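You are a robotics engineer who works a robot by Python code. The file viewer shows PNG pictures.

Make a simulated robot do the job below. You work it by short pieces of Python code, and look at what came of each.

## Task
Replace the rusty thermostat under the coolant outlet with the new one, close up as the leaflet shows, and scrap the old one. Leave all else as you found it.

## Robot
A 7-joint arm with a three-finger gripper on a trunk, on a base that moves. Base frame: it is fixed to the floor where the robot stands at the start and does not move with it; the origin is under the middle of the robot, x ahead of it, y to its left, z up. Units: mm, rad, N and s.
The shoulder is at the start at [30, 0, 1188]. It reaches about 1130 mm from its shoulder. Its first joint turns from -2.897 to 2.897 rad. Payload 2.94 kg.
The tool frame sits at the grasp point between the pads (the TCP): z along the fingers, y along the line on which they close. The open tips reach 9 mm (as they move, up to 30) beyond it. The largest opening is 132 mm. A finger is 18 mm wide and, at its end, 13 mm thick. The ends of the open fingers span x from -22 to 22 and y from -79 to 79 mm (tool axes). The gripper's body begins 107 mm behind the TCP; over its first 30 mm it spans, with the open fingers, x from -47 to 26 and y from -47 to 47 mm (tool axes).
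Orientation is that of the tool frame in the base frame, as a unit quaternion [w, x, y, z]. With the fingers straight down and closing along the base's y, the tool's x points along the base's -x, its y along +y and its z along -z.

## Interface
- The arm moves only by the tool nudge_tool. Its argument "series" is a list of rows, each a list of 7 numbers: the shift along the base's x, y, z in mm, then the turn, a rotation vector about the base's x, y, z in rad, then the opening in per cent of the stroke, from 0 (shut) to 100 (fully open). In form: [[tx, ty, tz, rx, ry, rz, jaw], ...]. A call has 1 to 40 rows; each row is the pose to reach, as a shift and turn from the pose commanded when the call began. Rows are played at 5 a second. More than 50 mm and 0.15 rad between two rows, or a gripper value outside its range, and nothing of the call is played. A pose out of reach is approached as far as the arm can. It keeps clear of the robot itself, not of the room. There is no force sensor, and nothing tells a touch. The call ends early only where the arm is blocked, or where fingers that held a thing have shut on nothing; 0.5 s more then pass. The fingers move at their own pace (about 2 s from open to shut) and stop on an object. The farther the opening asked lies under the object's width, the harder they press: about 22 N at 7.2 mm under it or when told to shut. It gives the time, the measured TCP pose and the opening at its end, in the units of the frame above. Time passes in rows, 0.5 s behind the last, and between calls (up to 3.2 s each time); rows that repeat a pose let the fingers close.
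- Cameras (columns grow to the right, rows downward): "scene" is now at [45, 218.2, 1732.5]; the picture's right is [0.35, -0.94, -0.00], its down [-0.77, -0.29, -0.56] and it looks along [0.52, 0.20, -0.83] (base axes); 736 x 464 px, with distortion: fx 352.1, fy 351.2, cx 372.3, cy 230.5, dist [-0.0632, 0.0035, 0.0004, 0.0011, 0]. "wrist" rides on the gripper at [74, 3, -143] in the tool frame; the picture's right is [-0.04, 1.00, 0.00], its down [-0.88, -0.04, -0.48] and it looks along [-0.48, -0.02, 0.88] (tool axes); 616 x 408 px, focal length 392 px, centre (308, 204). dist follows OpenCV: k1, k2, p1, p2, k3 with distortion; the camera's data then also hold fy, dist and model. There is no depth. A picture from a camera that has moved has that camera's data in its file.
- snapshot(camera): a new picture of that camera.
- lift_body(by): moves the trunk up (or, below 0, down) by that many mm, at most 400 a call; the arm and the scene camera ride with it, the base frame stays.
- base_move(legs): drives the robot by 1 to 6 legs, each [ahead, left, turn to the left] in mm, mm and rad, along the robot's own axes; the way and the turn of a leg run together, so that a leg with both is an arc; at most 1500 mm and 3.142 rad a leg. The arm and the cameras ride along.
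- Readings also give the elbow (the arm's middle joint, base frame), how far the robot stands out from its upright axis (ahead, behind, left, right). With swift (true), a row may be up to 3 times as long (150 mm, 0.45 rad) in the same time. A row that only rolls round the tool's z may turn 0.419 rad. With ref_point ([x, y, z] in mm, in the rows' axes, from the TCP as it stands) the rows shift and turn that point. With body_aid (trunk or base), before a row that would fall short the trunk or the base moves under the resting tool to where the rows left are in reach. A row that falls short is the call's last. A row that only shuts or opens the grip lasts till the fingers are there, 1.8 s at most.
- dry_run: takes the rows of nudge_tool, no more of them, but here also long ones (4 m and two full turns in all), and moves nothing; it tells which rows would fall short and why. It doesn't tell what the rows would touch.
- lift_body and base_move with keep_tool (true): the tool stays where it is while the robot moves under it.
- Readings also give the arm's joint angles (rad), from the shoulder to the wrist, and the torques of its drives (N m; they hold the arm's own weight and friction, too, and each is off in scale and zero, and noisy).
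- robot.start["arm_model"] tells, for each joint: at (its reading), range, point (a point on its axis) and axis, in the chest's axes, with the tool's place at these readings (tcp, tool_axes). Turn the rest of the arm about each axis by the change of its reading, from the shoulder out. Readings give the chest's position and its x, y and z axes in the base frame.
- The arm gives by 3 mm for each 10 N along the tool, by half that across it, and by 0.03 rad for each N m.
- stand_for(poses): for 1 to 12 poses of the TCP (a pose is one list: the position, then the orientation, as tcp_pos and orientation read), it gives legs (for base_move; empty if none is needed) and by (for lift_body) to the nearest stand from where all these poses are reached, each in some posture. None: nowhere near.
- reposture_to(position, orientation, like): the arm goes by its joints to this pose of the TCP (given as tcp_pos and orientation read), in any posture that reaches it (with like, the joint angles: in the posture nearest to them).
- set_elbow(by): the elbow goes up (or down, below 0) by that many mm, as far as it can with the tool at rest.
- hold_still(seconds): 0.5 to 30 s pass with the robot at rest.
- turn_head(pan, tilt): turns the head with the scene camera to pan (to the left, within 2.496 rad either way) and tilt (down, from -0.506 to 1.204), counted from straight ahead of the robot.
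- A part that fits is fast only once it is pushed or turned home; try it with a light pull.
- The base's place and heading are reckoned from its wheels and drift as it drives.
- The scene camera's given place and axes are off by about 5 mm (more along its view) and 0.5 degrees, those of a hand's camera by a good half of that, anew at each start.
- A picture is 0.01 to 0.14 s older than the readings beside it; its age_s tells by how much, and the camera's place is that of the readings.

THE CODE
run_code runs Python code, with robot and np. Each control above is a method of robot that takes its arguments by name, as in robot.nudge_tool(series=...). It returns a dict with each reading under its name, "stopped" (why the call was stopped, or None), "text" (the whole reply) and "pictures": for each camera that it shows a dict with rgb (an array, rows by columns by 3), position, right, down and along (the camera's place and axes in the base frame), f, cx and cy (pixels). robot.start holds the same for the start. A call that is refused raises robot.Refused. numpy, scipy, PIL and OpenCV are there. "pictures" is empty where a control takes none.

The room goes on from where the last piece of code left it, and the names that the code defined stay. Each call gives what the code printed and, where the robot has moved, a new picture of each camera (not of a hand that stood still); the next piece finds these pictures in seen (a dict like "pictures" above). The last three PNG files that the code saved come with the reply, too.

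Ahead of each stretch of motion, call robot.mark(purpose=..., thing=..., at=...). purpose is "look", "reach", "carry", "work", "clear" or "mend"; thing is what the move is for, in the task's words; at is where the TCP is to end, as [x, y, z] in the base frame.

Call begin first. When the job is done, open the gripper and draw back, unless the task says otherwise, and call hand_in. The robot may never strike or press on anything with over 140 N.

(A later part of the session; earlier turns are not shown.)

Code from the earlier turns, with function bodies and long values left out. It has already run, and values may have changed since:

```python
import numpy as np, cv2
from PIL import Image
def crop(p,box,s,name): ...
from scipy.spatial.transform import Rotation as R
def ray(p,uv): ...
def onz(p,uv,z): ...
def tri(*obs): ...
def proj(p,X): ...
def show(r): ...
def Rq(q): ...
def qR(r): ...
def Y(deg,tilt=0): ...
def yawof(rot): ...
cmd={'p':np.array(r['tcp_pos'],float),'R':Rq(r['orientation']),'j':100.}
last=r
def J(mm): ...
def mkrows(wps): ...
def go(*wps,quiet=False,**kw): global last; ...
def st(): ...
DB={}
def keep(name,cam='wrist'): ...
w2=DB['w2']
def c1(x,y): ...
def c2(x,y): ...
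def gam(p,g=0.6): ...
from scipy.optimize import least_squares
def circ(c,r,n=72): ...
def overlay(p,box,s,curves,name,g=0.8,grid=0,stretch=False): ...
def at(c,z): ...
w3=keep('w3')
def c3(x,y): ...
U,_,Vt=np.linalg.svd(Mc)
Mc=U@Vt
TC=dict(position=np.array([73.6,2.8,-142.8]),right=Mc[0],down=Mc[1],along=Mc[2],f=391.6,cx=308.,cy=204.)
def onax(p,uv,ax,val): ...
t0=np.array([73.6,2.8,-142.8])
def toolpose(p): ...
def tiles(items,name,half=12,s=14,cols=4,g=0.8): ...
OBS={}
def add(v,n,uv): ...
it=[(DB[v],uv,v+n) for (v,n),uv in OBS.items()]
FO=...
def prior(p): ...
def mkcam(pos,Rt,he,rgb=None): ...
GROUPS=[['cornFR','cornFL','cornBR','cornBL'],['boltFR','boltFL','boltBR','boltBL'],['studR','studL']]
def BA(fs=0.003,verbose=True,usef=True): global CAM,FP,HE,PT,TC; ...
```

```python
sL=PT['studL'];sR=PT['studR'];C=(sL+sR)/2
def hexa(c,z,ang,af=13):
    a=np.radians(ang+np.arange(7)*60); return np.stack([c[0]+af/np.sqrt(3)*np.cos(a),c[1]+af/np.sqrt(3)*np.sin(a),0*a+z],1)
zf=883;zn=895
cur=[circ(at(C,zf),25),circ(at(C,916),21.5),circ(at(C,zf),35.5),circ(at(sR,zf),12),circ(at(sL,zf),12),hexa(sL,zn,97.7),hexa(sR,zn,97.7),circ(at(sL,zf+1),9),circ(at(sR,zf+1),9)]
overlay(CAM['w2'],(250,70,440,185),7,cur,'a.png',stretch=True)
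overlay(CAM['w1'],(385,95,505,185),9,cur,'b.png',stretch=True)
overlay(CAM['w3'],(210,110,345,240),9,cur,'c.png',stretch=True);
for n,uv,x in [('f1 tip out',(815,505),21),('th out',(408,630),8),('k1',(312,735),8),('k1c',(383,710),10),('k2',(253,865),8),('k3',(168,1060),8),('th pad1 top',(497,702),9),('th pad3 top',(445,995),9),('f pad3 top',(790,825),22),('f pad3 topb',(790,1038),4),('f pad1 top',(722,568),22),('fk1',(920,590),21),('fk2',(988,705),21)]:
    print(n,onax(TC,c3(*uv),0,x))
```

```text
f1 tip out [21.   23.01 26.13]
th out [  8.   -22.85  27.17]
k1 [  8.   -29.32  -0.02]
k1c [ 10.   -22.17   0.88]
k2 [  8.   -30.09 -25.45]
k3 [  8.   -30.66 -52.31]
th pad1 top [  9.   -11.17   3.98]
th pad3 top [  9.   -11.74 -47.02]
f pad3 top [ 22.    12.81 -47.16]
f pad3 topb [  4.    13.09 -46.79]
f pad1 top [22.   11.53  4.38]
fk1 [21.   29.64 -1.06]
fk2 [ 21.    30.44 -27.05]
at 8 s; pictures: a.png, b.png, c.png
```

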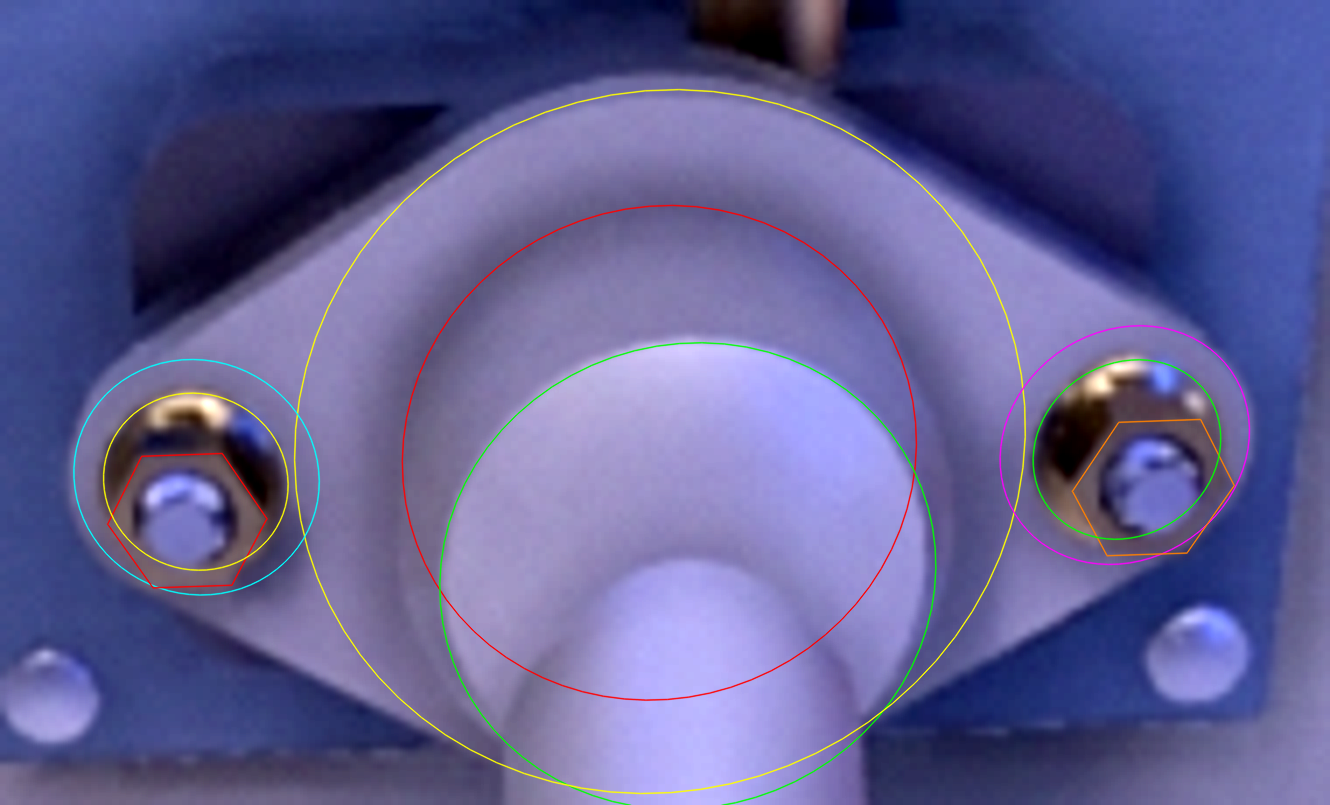

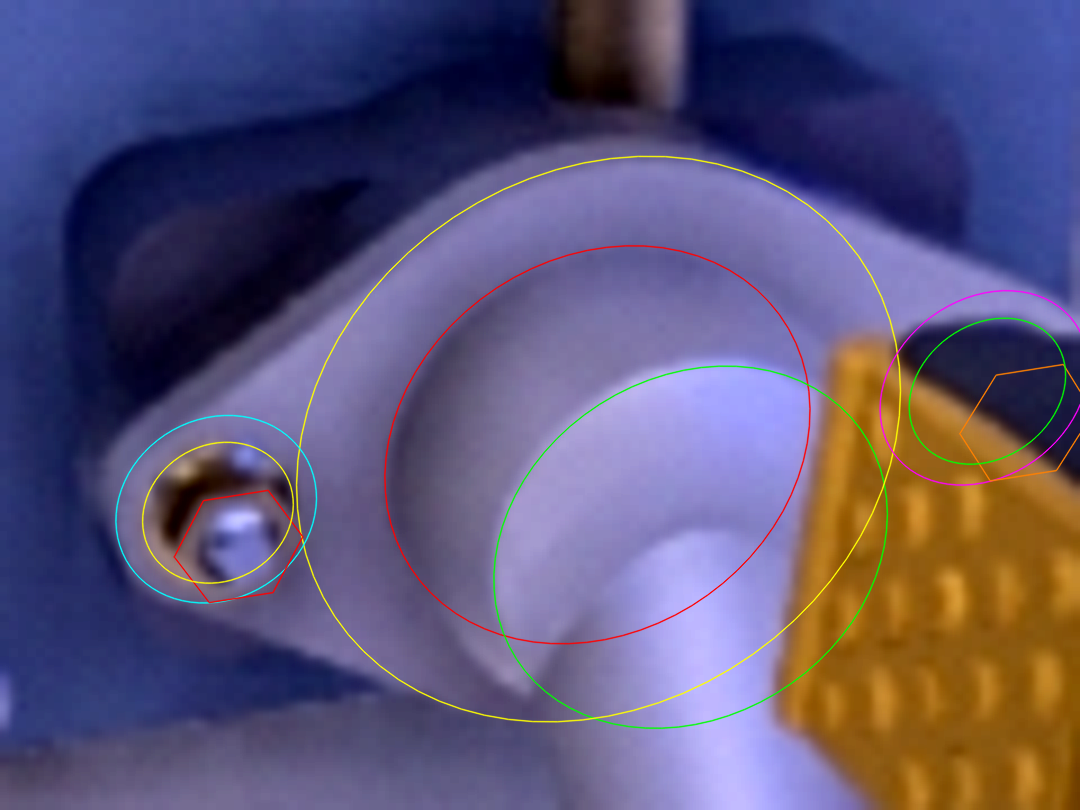

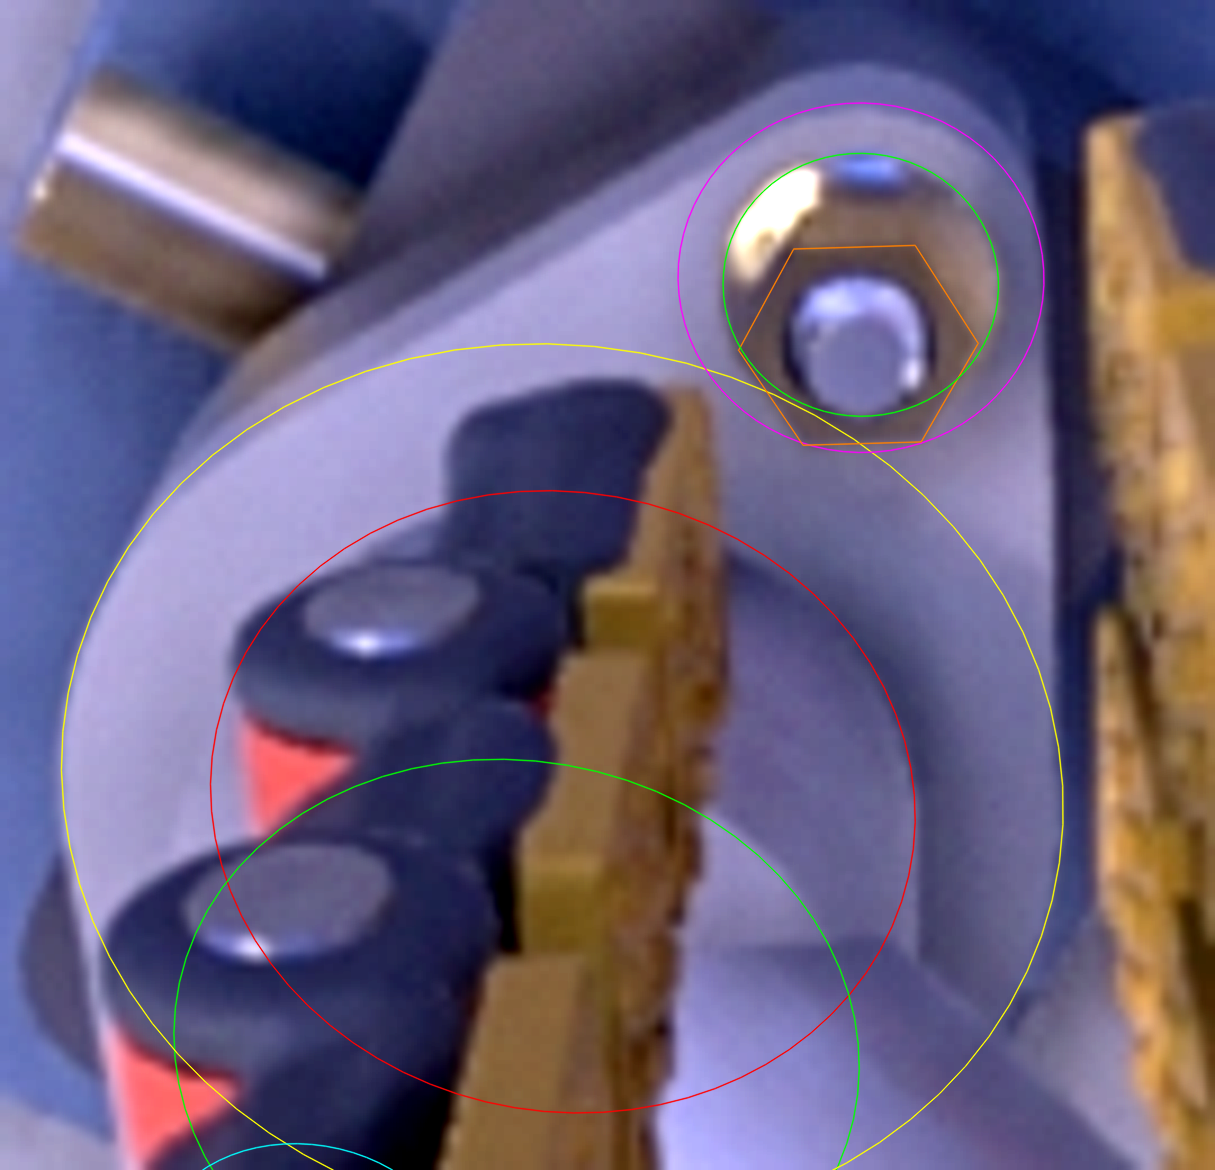

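```python
vv=(sL-sR)*[1,1,0];vv/=np.linalg.norm(vv);uu=np.array([vv[1],-vv[0],0]);A0=np.degrees(np.arctan2(uu[1],uu[0]));print(A0)
TIP=29.3
def gpts(w):
    P=[]
    for xc,sg in [(0,-1),(13,1),(-13,1)]:
        for x in np.linspace(-9,9,7):
            for z in np.linspace(-50,TIP,30):
                o=(TIP-z)*0.035
                for y in (0,6.5,13): P.append([xc+x,sg*(w/2+o+y),z])
            for k,zc in enumerate([0.5,-26,-52]):
                for a in np.linspace(0,2*np.pi,24): P.append([xc+x*1.1,sg*(w/2+11.8+.7*k+8*np.cos(a)),zc+8*np.sin(a)])
    return np.array(P)
def sd_outlet(X):
    d=X-at(C,0);r=np.hypot(d[:,0],d[:,1]);z=X[:,2]
    dome=np.maximum.reduce([r-25,((r-24.7)*11+(z-905)*3.7)/11.6,z-916.5])
    ax=(uu+[0,0,1])/np.sqrt(2);e=X-at(C,900);t=e@ax
    neck=np.maximum.reduce([np.linalg.norm(e-np.outer(t,ax),axis=1)-15.5,t-72,-t])
    return np.minimum(dome,neck)
def nutpose(s,side,ztip,psi,tilt,off=(0,0)):
    # side=+1 left, -1 right; the hand leans away from the dome
    Rr=R.from_rotvec(-side*uu*np.radians(tilt))*Y(psi)
    return at(s,ztip+3)-Rr.apply([off[0],off[1],TIP-3]),Rr
def clr(p,Rr,w): return sd_outlet(p+Rr.apply(gpts(w))).min()
for w,off in [(13,0.8),(18,0),(18,-1)]:
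  for zt_,tl in [(888,0),(888,6),(890,6),(894,0),(894,4),(899,0),(899,6)]:
    print(w,off,zt_,tl,np.array([clr(*nutpose(sL,1,zt_,A0+d,tl,(0,off)),w) for d in range(-90,91,15)]).round(1))
```

```text
7.677863434421932
13 0.8 888 0 [-1.1  2.7  5.2  0.5 -3.6 -3.9 -2.8 -3.9 -3.6  0.5  5.2  2.7 -1.1]
13 0.8 888 6 [-1.3  2.6  5.   0.5 -2.  -1.7 -0.3 -1.7 -2.   0.5  5.   2.6 -1.3]
13 0.8 890 6 [-1.3  2.6  5.   0.5 -2.  -1.7 -0.3 -1.7 -2.   0.5  5.   2.6 -1.3]
13 0.8 894 0 [-1.1  2.7  5.2  0.6 -2.  -1.8 -0.4 -1.8 -2.   0.6  5.2  2.7 -1.1]
13 0.8 894 4 [-1.3  2.6  5.   0.6 -2.  -1.7 -0.3 -1.7 -2.   0.6  5.   2.6 -1.3]
13 0.8 899 0 [-1.1  2.7  5.2  0.7 -1.9 -1.6 -0.2 -1.6 -1.9  0.7  5.2  2.7 -1.1]
13 0.8 899 6 [-1.3  2.6  5.   0.5 -2.  -1.7 -0.3 -1.7 -2.   0.5  5.   2.6 -1.3]
18 0 888 0 [-0.2  4.9  5.1 -0.2 -4.4 -5.  -3.9 -5.  -4.4 -0.2  5.1  4.9 -0.2]
18 0 888 6 [-0.3  4.7  4.9 -0.2 -3.3 -3.4 -2.  -3.4 -3.3 -0.2  4.9  4.7 -0.3]
18 0 890 6 [-0.3  4.7  4.9 -0.2 -3.3 -3.4 -2.  -3.4 -3.3 -0.2  4.9  4.7 -0.3]
18 0 894 0 [-0.2  4.9  5.1 -0.1 -3.4 -3.5 -2.1 -3.5 -3.4 -0.1  5.1  4.9 -0.2]
18 0 894 4 [-0.3  4.8  5.  -0.2 -3.3 -3.4 -2.  -3.4 -3.3 -0.2  5.   4.8 -0.3]
18 0 899 0 [-0.2  4.9  5.1 -0.  -3.2 -3.3 -1.9 -3.3 -3.2 -0.   5.1  4.9 -0.2]
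18 0 899 6 [-0.3  4.7  4.9 -0.2 -3.3 -3.4 -2.  -3.4 -3.3 -0.2  4.9  4.7 -0.3]
18 -1 888 0 [ 0.2  5.6  5.1  0.2 -3.9 -4.  -3.4 -4.  -3.9  0.2  5.1  5.6  0.2]
18 -1 888 6 [ 0.   5.4  5.   0.2 -2.6 -2.4 -1.  -2.4 -2.6  0.2  5.   5.4  0. ]
18 -1 890 6 [ 0.   5.4  5.   0.2 -2.6 -2.4 -1.  -2.4 -2.6  0.2  5.   5.4  0. ]
18 -1 894 0 [ 0.2  5.6  5.1  0.3 -2.6 -2.5 -1.1 -2.5 -2.6  0.3  5.1  5.6  0.2]
18 -1 894 4 [ 0.1  5.5  5.   0.3 -2.5 -2.4 -1.  -2.4 -2.5  0.3  5.   5.5  0.1]
18 -1 899 0 [ 0.2  5.6  5.1  0.4 -2.4 -2.3 -0.9 -2.3 -2.4  0.4  5.1  5.6  0.2]
18 -1 899 6 [ 0.   5.4  5.   0.2 -2.6 -2.4 -1.  -2.4 -2.6  0.2  5.   5.4  0. ]
at 8 s; pictures: none, as the robot has not moved
```

```python
ds=list(range(-120,1,10));print(ds)
for ox in (-5,-6.5):
 for w in (13,19):
  for zt_,tl in [(888,0),(888,4),(895,0)]:
    print(ox,w,zt_,tl,np.array([clr(*nutpose(sL,1,zt_,A0+d,tl,(ox,0)),w) for d in ds]).round(1))
print(CAM['w3']['tcp']-cmd['p'],yawof(CAM['w3']['R']),CAM['w2']['tcp']-DB['w2']['cmd']['p'])
```

```text
[-120, -110, -100, -90, -80, -70, -60, -50, -40, -30, -20, -10, 0]
-5 13 888 0 [-2.7  0.5  2.5  3.9  6.   8.6 10.2  6.9  3.6  0.4 -1.8 -2.4 -1.9]
-5 13 888 4 [-2.8  0.4  2.3  3.7  5.8  8.4 10.1  6.9  4.1  1.9  0.2 -0.4  0.1]
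-5 13 895 0 [-2.7  0.5  2.5  3.9  6.   8.6 10.2  7.   4.1  1.8  0.4 -0.   0.4]
-5 19 888 0 [-2.9  0.4  2.5  4.7  7.5 10.6 10.1  6.2  2.5 -1.3 -3.9 -4.5 -4. ]
-5 19 888 4 [-3.   0.3  2.4  4.6  7.3 10.5 10.   6.1  2.7 -0.2 -2.2 -2.8 -2.5]
-5 19 895 0 [-2.9  0.4  2.5  4.7  7.5 10.6 10.1  6.2  2.7 -0.3 -2.3 -3.  -2.6]
-6.5 13 888 0 [-1.2  2.   4.   5.4  7.3  9.7 11.7  8.3  4.9  1.5 -1.  -2.2 -2. ]
-6.5 13 888 4 [-1.3  1.9  3.8  5.2  7.2  9.6 11.6  8.3  5.4  2.9  1.  -0.1  0. ]
-6.5 13 895 0 [-1.2  2.   4.   5.4  7.3  9.7 11.7  8.4  5.4  2.9  1.1  0.3  0.4]
-6.5 19 888 0 [-1.4  1.9  4.   6.1  8.8 11.7 11.6  7.6  3.9 -0.  -3.3 -4.2 -4.1]
-6.5 19 888 4 [-1.5  1.8  3.9  6.   8.6 11.5 11.5  7.6  4.   0.9 -1.4 -2.5 -2.5]
-6.5 19 895 0 [-1.4  1.9  4.   6.1  8.8 11.7 11.6  7.7  4.   0.9 -1.5 -2.7 -2.6]
[-0.09 -0.17 -0.83] [-51.7   -0.09  -0.25] [ 2.08 -2.28  0.44]
at 8 s; pictures: none, as the robot has not moved
```

```python
def cal(name):
    p=keep(name); a,b=prior(p); CAM[name]=mkcam(a,b,HE,p['rgb']); return CAM[name]
def intool(c,X): return c['R'].inv().apply(np.array(X)-c['tcp'])
p,Rr=nutpose(sL,1,888.5,A0-90,0,(-6,0))
robot.mark(purpose='reach',thing='left nut of the coolant outlet',at=p.tolist())
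go(dict(p=p+[0,0,22],R=Rr,j=J(20)),dict(p=p,v=10))
c=cal('w4');print(c['tcp']-cmd['p'],intool(c,at(sL,894.5)))
def nutview(c,s,z,ang,name,S=9,h=55):
    u,v=proj(c,at(s,z)).astype(int)
    return overlay(c,(u-h,v-h,u+h,v+h),S,[hexa(s,z,ang),circ(s,3)] if ang is not None else [],name,stretch=True,g=0.7)
nutview(c,sL,894.5,A0+90,'a.png');
```

```text
t 9.4 tcp [643.8, 457.2, 917.9] err [-2.23 -0.08  0.1 ] ypr [-82.46  -0.25   0.06] w 19.4 
   q [-0.394, 0.428, 0.478, 1.595, -0.007, 0.634, 1.843] tau [1.6, -32.96, -22.01, -7.57, -0.22, -0.24, 0.26]
[-1.92 -0.83  0.15] [-5.31  2.02 23.48]
at 9 s; pictures: scene, wrist, a.png
```

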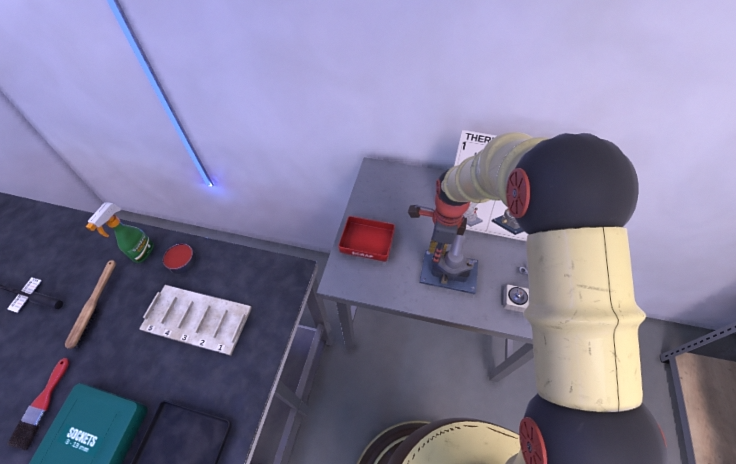

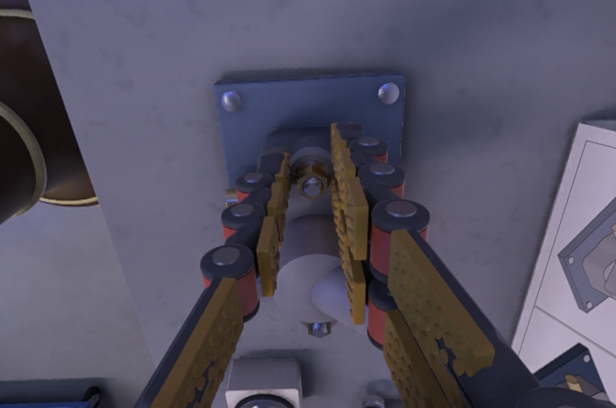

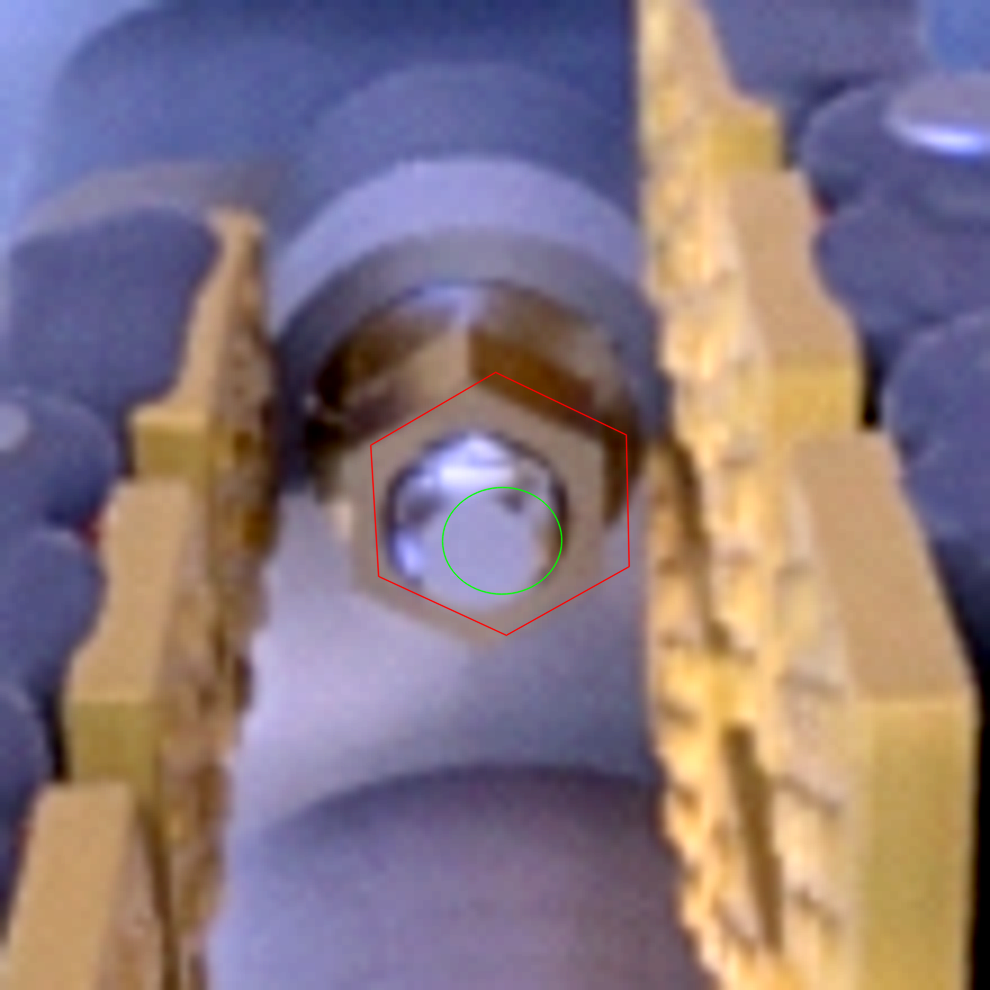

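```python
def arc(s,side,z0,z1,a0,a1,off,j,step=7.9,tilt=0):
    n=int(np.ceil(abs(a1-a0)/step));W=[]
    for i in range(1,n+1):
        t=i/n;p,Rr=nutpose(s,side,z0+(z1-z0)*t,A0+a0+(a1-a0)*t,tilt,off);W.append(dict(p=p,R=Rr,j=j,w=9))
    return W
W=arc(sL,1,888.5,888.7,-90,-45,(-6,0),J(5))
robot.mark(purpose='work',thing='left nut of the coolant outlet',at=W[-1]['p'].tolist())
go(dict(j=J(5),n=2))
c=cal('w5');nutview(c,sL,894.5,A0+90,'a.png',S=7)
go(*W)
c=cal('w6');nutview(c,sL,894.5,A0+90,'b.png',S=7);
```

```text
t 10.3 tcp [645.9, 456.8, 918.1] err [-0.13 -0.48  0.3 ] ypr [-82.46  -0.25   0.06] w 14.8 
   q [-0.393, 0.429, 0.478, 1.593, -0.009, 0.635, 1.845] tau [1.54, -32.09, -21.18, -7.05, -0.07, 0.23, 0.09]
t 11.9 tcp [641.9, 454.8, 918.6] err [-0.16 -0.18  0.6 ] ypr [-37.2   -0.29   0.22] w 13.4 
   q [-0.391, 0.415, 0.487, 1.606, -0.005, 0.621, 1.051] tau [2.48, -33.26, -22.37, -6.92, -0.31, 0.64, 0.23]
at 12 s; pictures: scene, wrist, a.png, b.png
```

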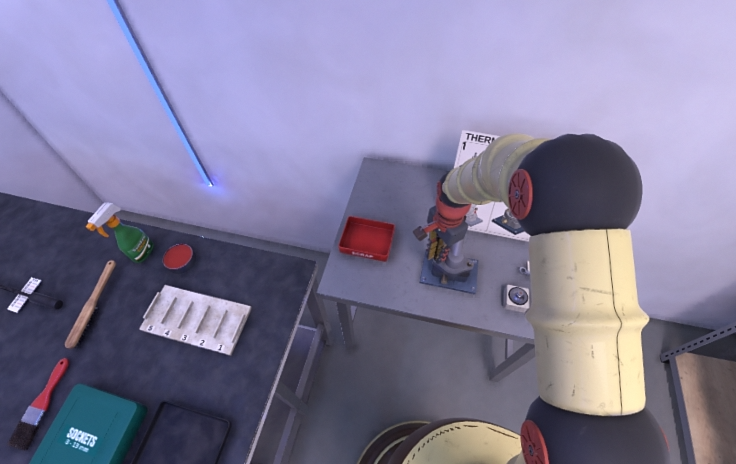

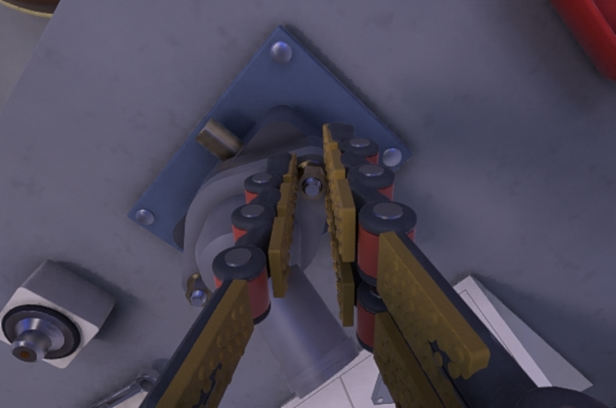

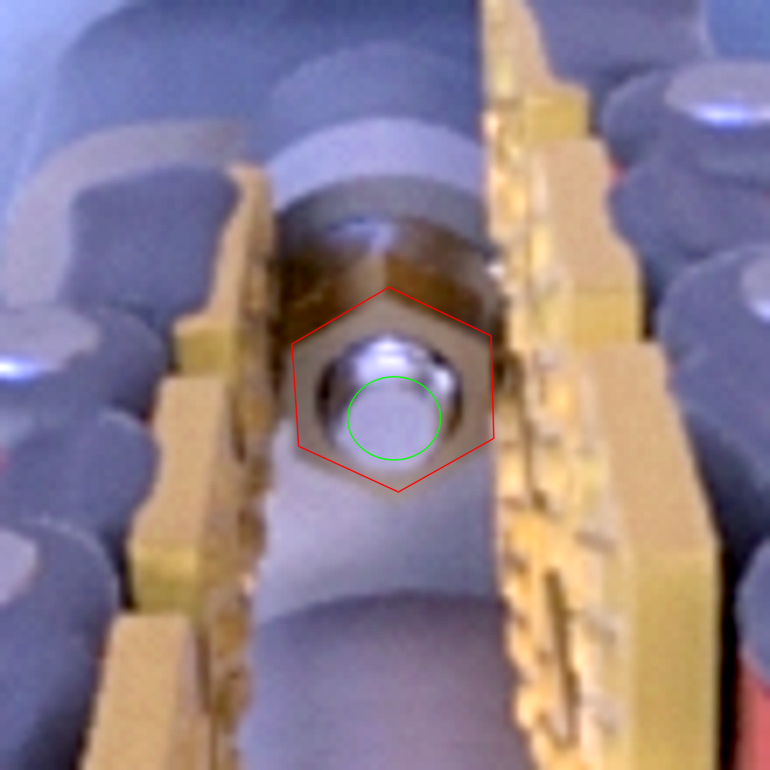

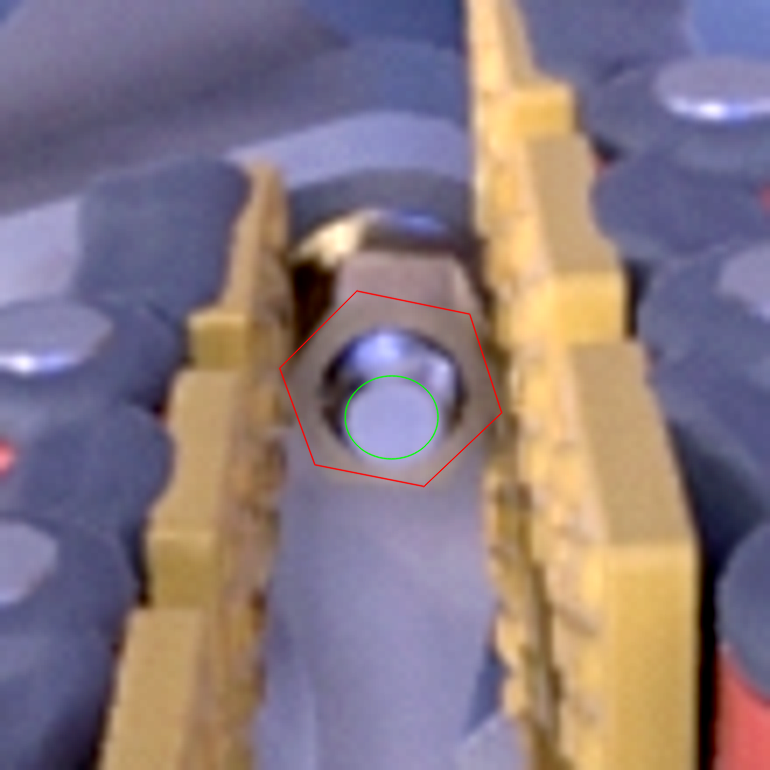

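```python
def avgpic(n=6,cam='wrist'):
    return np.mean([np.asarray(robot.snapshot(camera=cam)['pictures'][cam]['rgb'],float) for i in range(n)],0)
def rect(c,ctr,z,half=14,S=28,g=0.7,rgb=None):
    n=int(2*half*S);a=(np.arange(n)+.5)/S-half
    A,B=np.meshgrid(a,a)  # right = -v, down = -u (as seen from the robot, from above)
    X=at(ctr,z)-A.reshape(-1,1)*vv-B.reshape(-1,1)*uu
    uv=proj(c,X).reshape(n,n,2).astype(np.float32)
    src=(np.asarray(c['rgb'] if rgb is None else rgb,np.float32)/255)**g
    im=cv2.remap(src,uv[...,0],uv[...,1],cv2.INTER_CUBIC)
    lo,hi=np.percentile(im,0.5),np.percentile(im,97)
    return np.ascontiguousarray(np.clip((im-lo)/(hi-lo)*255,0,255).astype(np.uint8))
av=avgpic(); print(np.abs(av-CAM['w6']['rgb']).mean())
Image.fromarray(np.hstack([rect(CAM['w5'],sL,894.5,S=24),rect(CAM['w6'],sL,894.5,S=24,rgb=av)])).save('a.png')
print(DB['w5']['age_s'],DB['w6']['age_s'])
```

```text
0.6984096037404862
0.049 0.036
at 12 s; pictures: a.png
```

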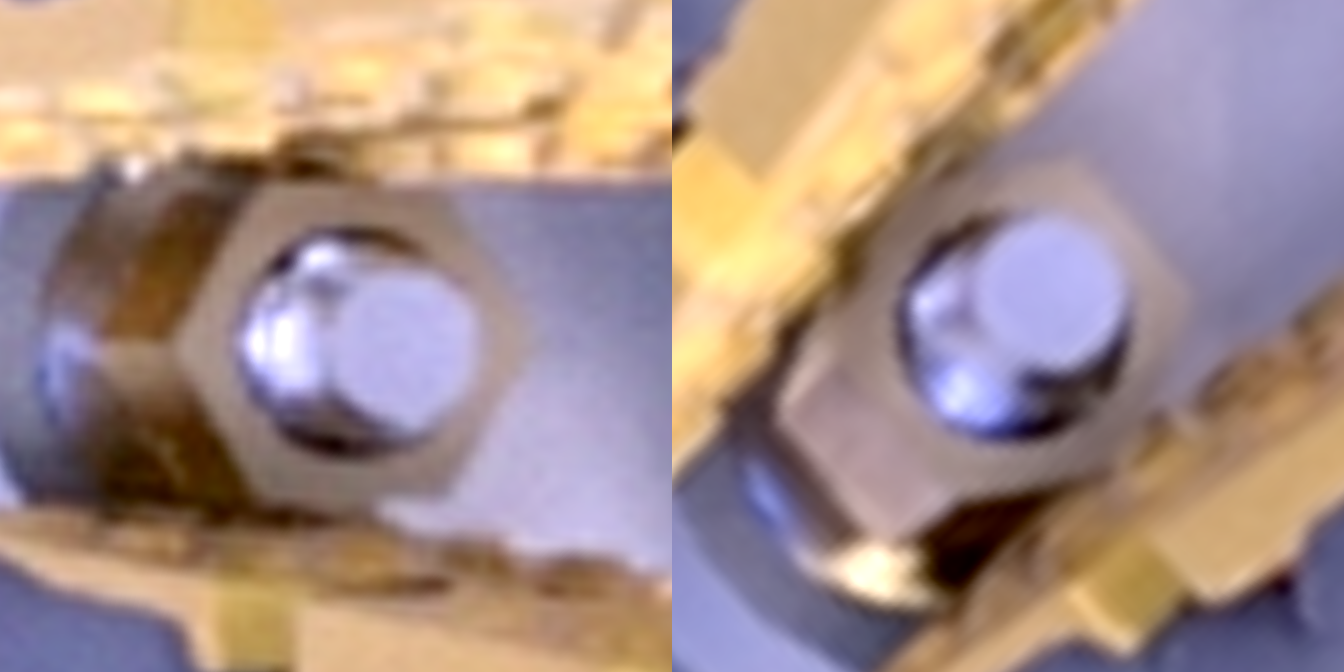

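```python
W=arc(sL,1,888.7,889,-45,-80,(-6.5,0),J(19))
go(dict(j=J(19)),*W,dict(j=0,n=3))
c=cal('w7');i1=rect(c,sL,894.5,S=24)
W=arc(sL,1,889,889.2,-80,-35,(-6.5,0),0)
go(*W)
c=cal('w8');Image.fromarray(np.hstack([i1,rect(c,sL,894.5,S=24)])).save('a.png')
```

```text
t 15.2 tcp [644.5, 457.0, 918.1] err [-0.36 -0.53 -0.2 ] ypr [-72.59  -0.09   0.07] w 15.0 
   q [-0.393, 0.422, 0.485, 1.592, 0.0, 0.635, 1.665] tau [1.17, -33.3, -21.7, -7.7, -0.23, 0.06, 0.2]
t 16.9 tcp [640.8, 453.9, 919.3] err [-0.26 -0.42  0.8 ] ypr [-27.29  -0.03   0.36] w 15.0 
   q [-0.387, 0.408, 0.496, 1.602, 0.009, 0.623, 0.862] tau [2.85, -31.06, -21.04, -6.35, -0.7, 0.72, 0.28]
at 17 s; pictures: scene, wrist, a.png
```

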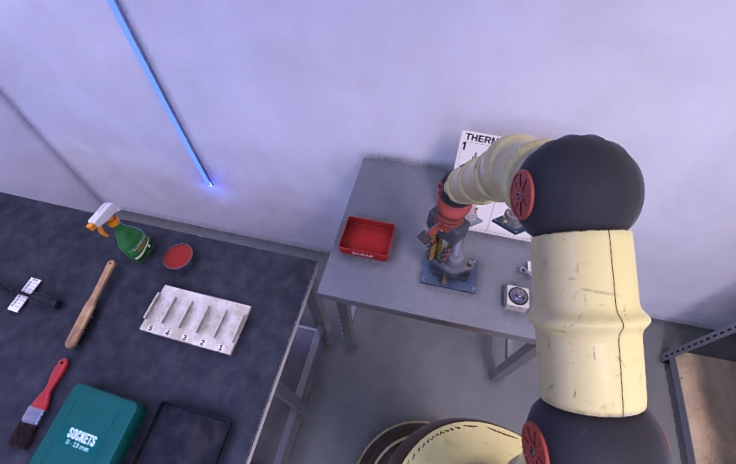

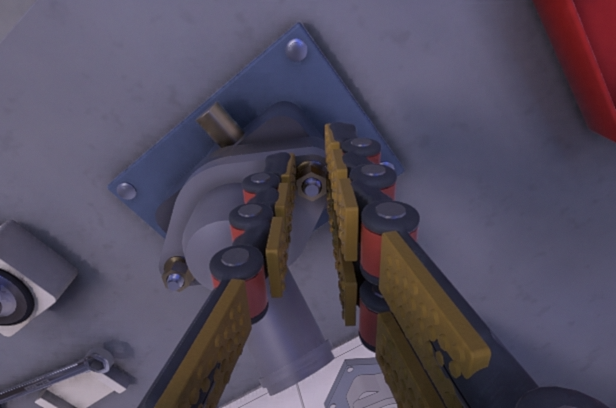

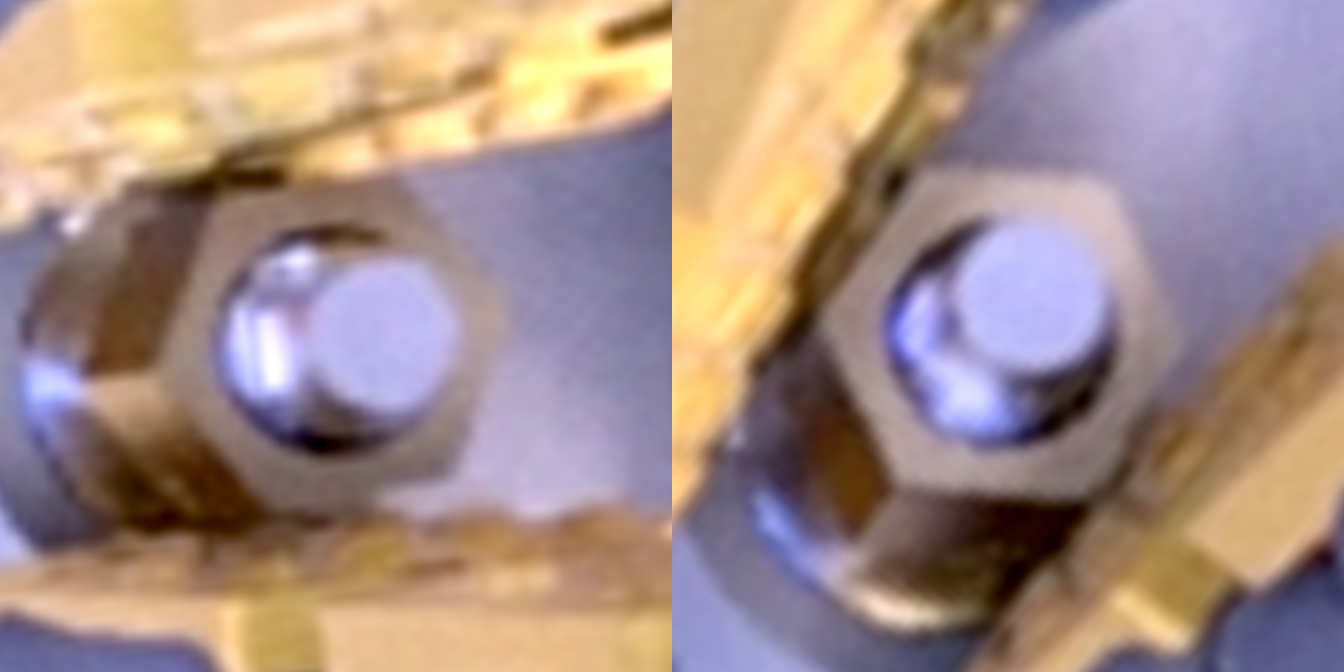

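```python
NUT={'L':dict(s=sL,side=1,ang=56.,d=-35.,z=889.2),'R':dict(s=sR,side=-1,ang=0.)}
def stroke(k,a0,a1,off,dz,jo=20.5,jc=0,quiet=True,z=None):
    N=NUT[k];s=N['s'];z=N['z'] if z is None else z
    W=[dict(j=J(jo))]+arc(s,N['side'],N['z'],z,N['d'],a0,off,J(jo),step=18)+[dict(j=J(jc))]+arc(s,N['side'],z,z+dz,a0,a1,off,J(jc),step=14.5)
    r=go(*W,swift=True,quiet=quiet)
    N['z']=z+dz;N['d']=a1;N['ang']+=a1-a0
    return r
def lab(im,t): cv2.putText(im,t,(5,22),0,0.7,(255,255,0),2);return im
def grid(ims,name,cols=3):
    ims=list(ims)
    cols=min(cols,len(ims))
    while len(ims)%cols: ims.append(ims[0]*0)
    Image.fromarray(np.vstack([np.hstack(ims[i:i+cols]) for i in range(0,len(ims),cols)])).save(name)
cnt=[0]
def shot(k,z=898.5,S=20,half=12):
    cnt[0]+=1;n='n%d'%cnt[0];c=cal(n)
    return lab(rect(c,NUT[k]['s'],z,half=half,S=S),'%s %d'%(n,NUT[k]['ang']))
ims=[lab(rect(CAM['w8'],sL,898.5,half=12,S=20),'56')]
for i in range(3):
    r=stroke('L',-105,-35,(-6.5,0),0.4,quiet=False); ims.append(shot('L'))
    if r['stopped']: break
grid(ims,'a.png',2)
```

```text
t 20.6 tcp [643.1, 453.4, 919.4] err [ 2.04 -0.92  0.5 ] ypr [-27.07  -0.39  -0.14] w 13.4 
   q [-0.391, 0.405, 0.504, 1.59, -0.01, 0.634, 0.878] tau [0.04, -30.65, -20.0, -6.02, 0.49, 0.68, 0.21]
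t 24.3 tcp [641.6, 454.5, 919.2] err [ 0.54  0.18 -0.1 ] ypr [-27.29  -0.06   0.25] w 13.1 
   q [-0.387, 0.396, 0.518, 1.587, 0.009, 0.632, 0.862] tau [3.1, -32.51, -22.45, -7.64, -0.77, 0.39, 0.33]
t 28.0 tcp [642.1, 455.6, 919.2] err [ 1.04  1.28 -0.5 ] ypr [-27.29  -0.11   0.03] w 13.1 
   q [-0.391, 0.393, 0.525, 1.578, -0.002, 0.639, 0.873] tau [0.73, -32.84, -22.05, -7.03, 0.16, 0.1, 0.1]
at 28 s; pictures: scene, wrist, a.png
```

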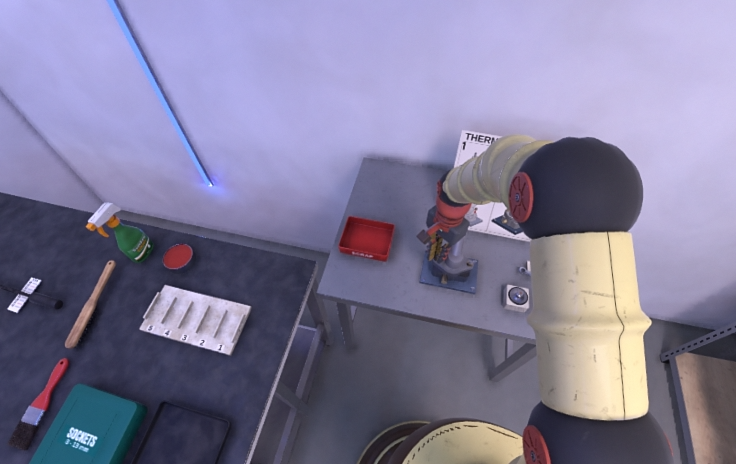

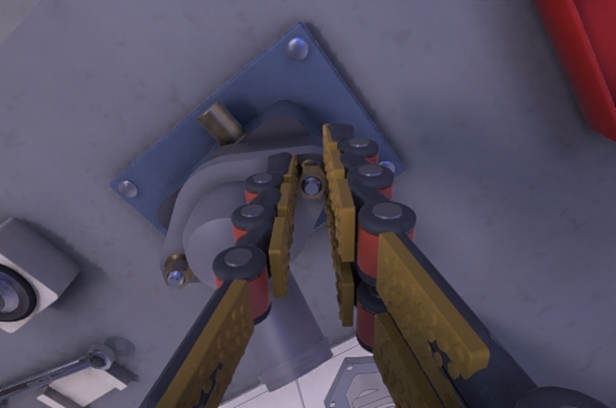

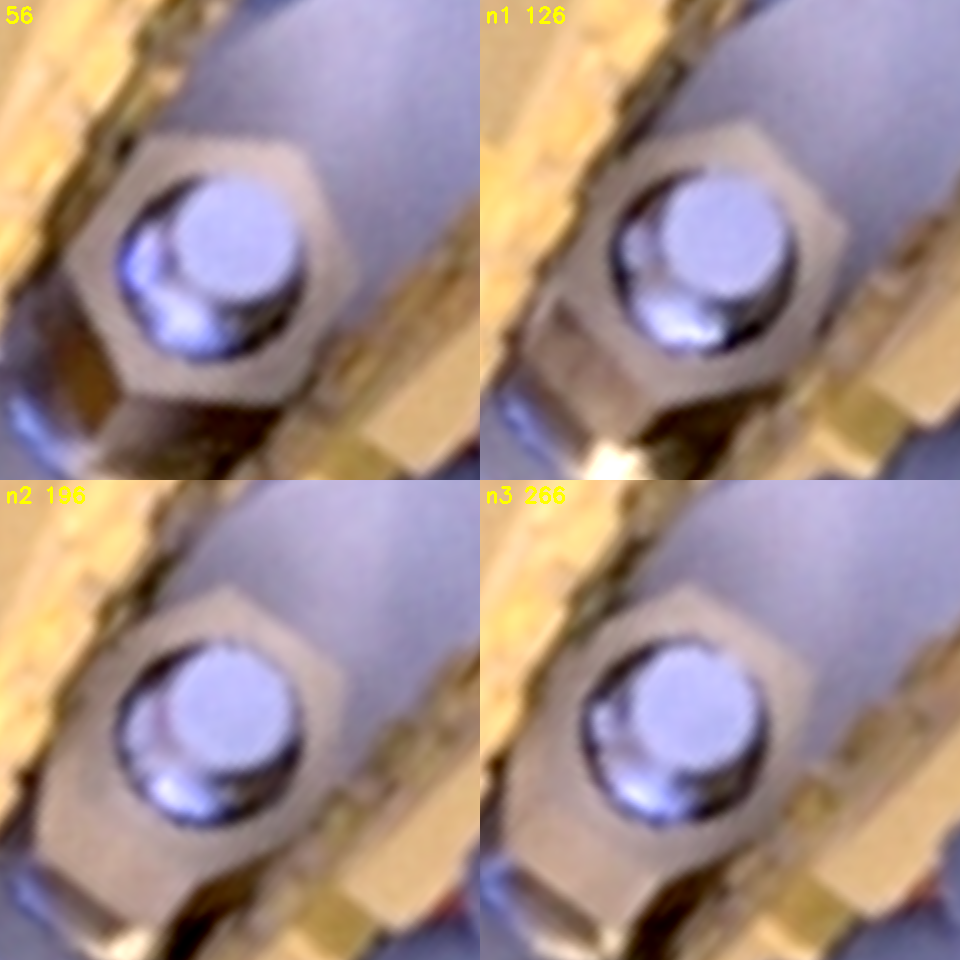

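```python
from scipy.ndimage import map_coordinates, gaussian_filter
from scipy.optimize import minimize
def samp(c,img,X):
    uv=proj(c,X); return map_coordinates(img,[uv[:,1],uv[:,0]],order=1)
def fitcirc(c,img,ctr,rad,sign,rng=2.5,dr=0.35,clip=None):
    a=np.linspace(0,2*np.pi,48,endpoint=False);D=np.stack([np.cos(a),np.sin(a),0*a],1)
    def sc(d):
        o=np.array(ctr)+[d[0],d[1],0]
        g=sign*(samp(c,img,o+D*(rad-dr))-samp(c,img,o+D*(rad+dr)))
        return -np.mean(np.sign(g)*np.sqrt(np.abs(g)))
    G=[(x,y) for x in np.arange(-rng,rng+.01,.3) for y in np.arange(-rng,rng+.01,.3)]
    d=np.array(min(G,key=sc));s=minimize(sc,d,method='Nelder-Mead',options=dict(xatol=.01,initial_simplex=[d,d+[.2,0],d+[0,.2]]))
    return np.array(ctr)+[s.x[0],s.x[1],0],-s.fun
def nutmeas(c,s):
    rgb=np.asarray(c['rgb'],float)
    st_,q1=fitcirc(c,rgb[...,2],at(s,898.5),3.1,1)
    ho,q2=fitcirc(c,rgb[...,0]-0.6*rgb[...,2],st_,4.6,-1,rng=3)
    e=st_-c['position'];t=np.hypot(e[0],e[1])/-e[2];e=e*[1,1,0]/np.hypot(e[0],e[1])
    z=898.5+(ho-st_)@e/t
    best=[]
    for ang in range(60):
        v=0
        for k in range(6):
            a=np.radians(A0+ang+60*k);n=np.array([np.cos(a),np.sin(a),0]);tt=np.array([-n[1],n[0],0])
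            P=ho+n*6.5+np.outer(np.linspace(-3.3,3.3,9),tt)
            v+=sum(abs(np.mean(samp(c,rgb[...,ch],P-.4*n)-samp(c,rgb[...,ch],P+.4*n))) for ch in (0,2))
        best.append(v)
    return dict(z=round(float(z),2),ang=int(np.argmax(best)),tool=intool(c,at(st_,c['tcp'][2]-26)).round(1)[:2],lat=round(float(np.cross(e,ho-st_)[2]),2),q=(round(q1,1),round(q2,1)))
for n in ['w3','w4','w5','w6','w7','w8','n1','n2','n3']: print(n,nutmeas(CAM[n],sL))
```

```text
w3 {'z': 901.73, 'ang': 6, 'tool': array([-1.3, -3.4]), 'lat': 0.36, 'q': (np.float64(3.0), np.float64(2.1))}
w4 {'z': 900.64, 'ang': 4, 'tool': array([-2.9,  1.3]), 'lat': -0.44, 'q': (np.float64(3.3), np.float64(2.7))}
w5 {'z': 893.56, 'ang': 7, 'tool': array([-6.,  0.]), 'lat': 0.22, 'q': (np.float64(4.4), np.float64(2.7))}
w6 {'z': 894.11, 'ang': 10, 'tool': array([-5.9,  0.3]), 'lat': 0.04, 'q': (np.float64(5.0), np.float64(3.3))}
w7 {'z': 893.6, 'ang': 54, 'tool': array([-6.3,  0.1]), 'lat': 0.08, 'q': (np.float64(4.4), np.float64(2.7))}
w8 {'z': 894.32, 'ang': 56, 'tool': array([-6.3,  0.1]), 'lat': 0.08, 'q': (np.float64(5.1), np.float64(3.8))}
n1 {'z': 894.91, 'ang': 11, 'tool': array([-4.4,  0.5]), 'lat': -0.05, 'q': (np.float64(5.3), np.float64(3.4))}
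n2 {'z': 895.19, 'ang': 23, 'tool': array([-6.3,  0.2]), 'lat': 0.06, 'q': (np.float64(5.4), np.float64(3.6))}
n3 {'z': 895.42, 'ang': 26, 'tool': array([-5.9,  0.2]), 'lat': 0.03, 'q': (np.float64(5.7), np.float64(3.6))}
at 28 s; pictures: none, as the robot has not moved
```

```python
def stroke(k,a0,a1,off,dz,jo=20.5,jc=0,quiet=True,z=None):
    N=NUT[k];s=N['s'];z=N['z'] if z is None else z
    W=[dict(j=J(jo))]+arc(s,N['side'],N['z'],z,N['d'],a0,off,J(jo),step=20)+[dict(j=J(jc))]+arc(s,N['side'],z,z+dz,a0,a1,off,J(jc),step=15)
    r=go(*W,swift=True,quiet=quiet)
    N['z']=z+dz;N['d']=a1;N['ang']+=a1-a0
    return r
def rep(k):
    im=shot(k,S=16);c=CAM['n%d'%cnt[0]];m=nutmeas(c,NUT[k]['s'])
    print(cnt[0],NUT[k]['ang'],'tip',round(NUT[k]['z'],1),'z',m['z'],'ang',m['ang'],m['tool'],m['lat'],[float(x) for x in m['q']],'w',last['gripper_width'],'err',(c['tcp']-cmd['p']).round(1),last['joint torques'])
    return im,m
ims=[]
for i in range(6):
    r=stroke('L',-98,-38,(-6.5,0),0.33); im,m=rep('L');ims.append(im)
    if r['stopped']: break
grid(ims,'a.png')
```

```text
4 326.0 tip 890.7 z 895.74 ang 19 [-6.   0.1] 0.05 [5.9, 3.6] w 13.1 err [-0.3 -0.  -0.6] [2.09, -32.22, -22.15, -7.34, -0.24, 0.67, 0.19]
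5 386.0 tip 891.1 z 895.77 ang 22 [-5.7  0.1] 0.06 [6.1, 3.3] w 13.1 err [ 0.2 -0.3 -0.3] [2.1, -32.07, -21.58, -6.23, -0.3, 1.06, 0.2]
6 446.0 tip 891.4 z 896.1 ang 23 [-5.9  0.1] 0.06 [6.4, 3.8] w 13.1 err [ 0.4 -0.5 -0.2] [1.84, -31.84, -20.61, -5.56, -0.2, 0.97, 0.24]
7 506.0 tip 891.7 z 895.99 ang 23 [-5.7  0.1] 0.07 [5.8, 3.5] w 13.1 err [ 0.2 -0.3  0.1] [1.46, -32.59, -18.97, -6.84, -0.05, 0.82, 0.24]
8 566.0 tip 892.1 z 896.02 ang 22 [-6.   0.1] 0.08 [6.2, 3.6] w 13.1 err [0.9 0.2 0.6] [-1.15, -32.63, -20.14, -7.05, 0.4, 0.62, 0.24]
9 626.0 tip 892.4 z 896.32 ang 22 [-6.1  0.1] 0.08 [5.8, 3.5] w 12.9 err [ 1.  -0.   0.3] [1.92, -30.4, -19.49, -5.82, -0.34, 0.58, 0.23]
at 48 s; pictures: scene, wrist, a.png
```

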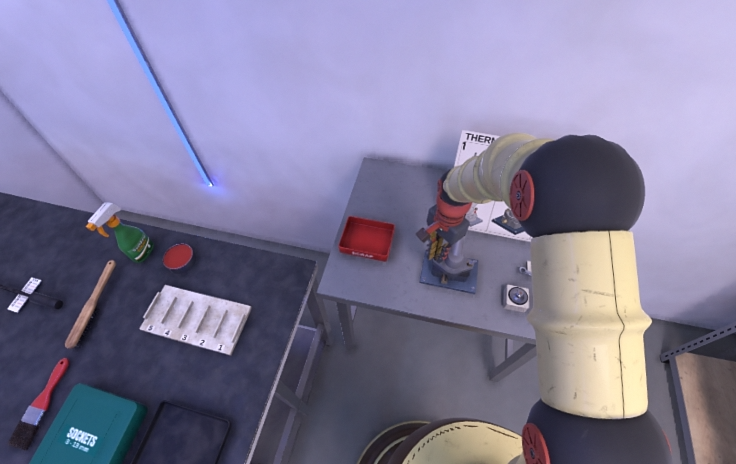

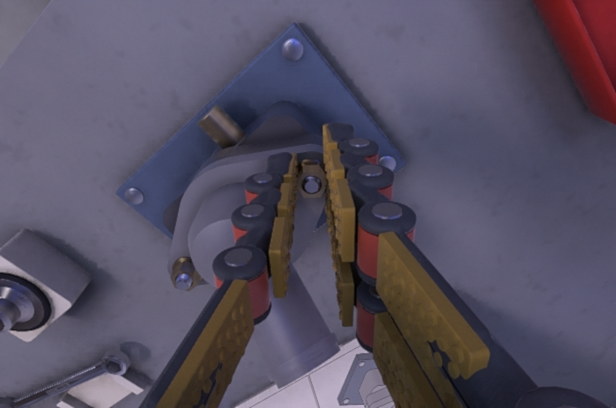

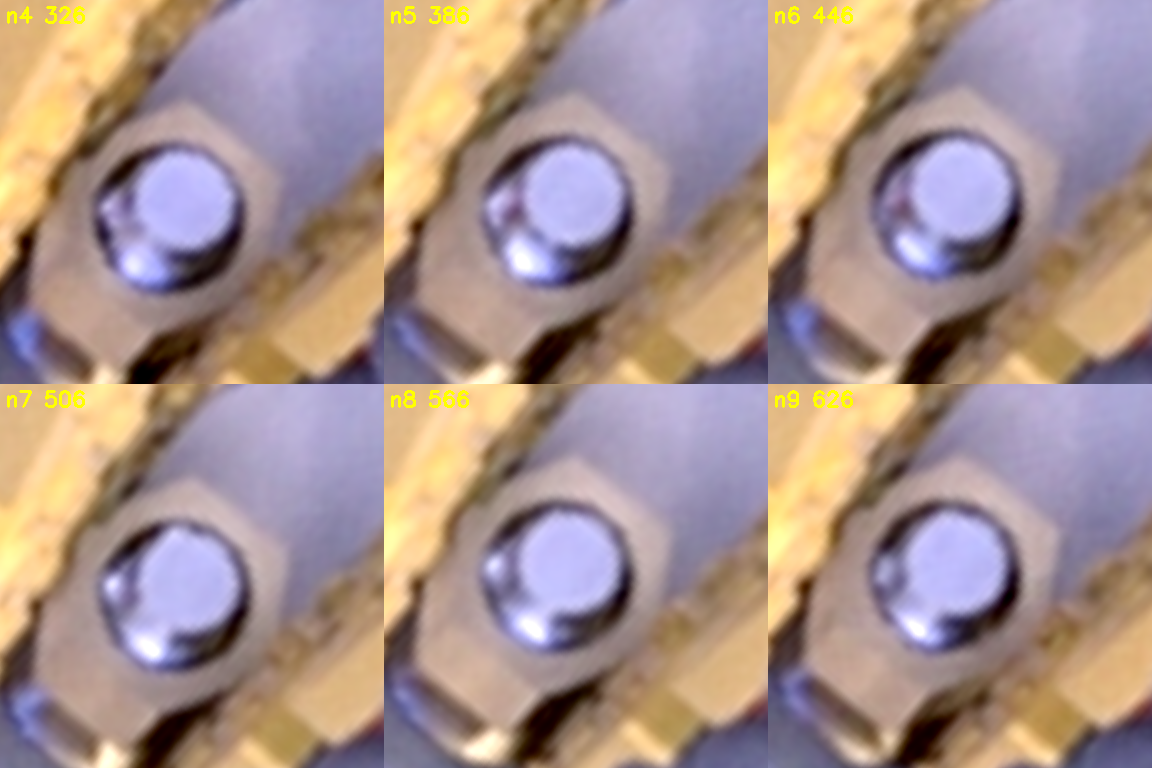

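```python
go(dict(p=cmd['p']+[0,0,2.5]));NUT['L']['z']+=2.5
im,m=rep('L');grid([ims[-1],im],'a.png')
```

```text
t 48.2 tcp [641.3, 455.5, 922.9] err [ 0.08  0.88 -1.28] ypr [-30.02   0.11  -0.03] w 12.9 
   q [-0.389, 0.403, 0.499, 1.593, 0.003, 0.642, 0.916] tau [2.6, -34.67, -22.19, -6.75, -0.24, 1.15, 0.21]
10 626.0 tip 894.9 z 896.33 ang 22 [-6.1  0.2] 0.04 [6.1, 3.6] w 12.9 err [ 1.1 -0.1 -2.1] [2.6, -34.67, -22.19, -6.75, -0.24, 1.15, 0.21]
at 48 s; pictures: scene, wrist, a.png
```

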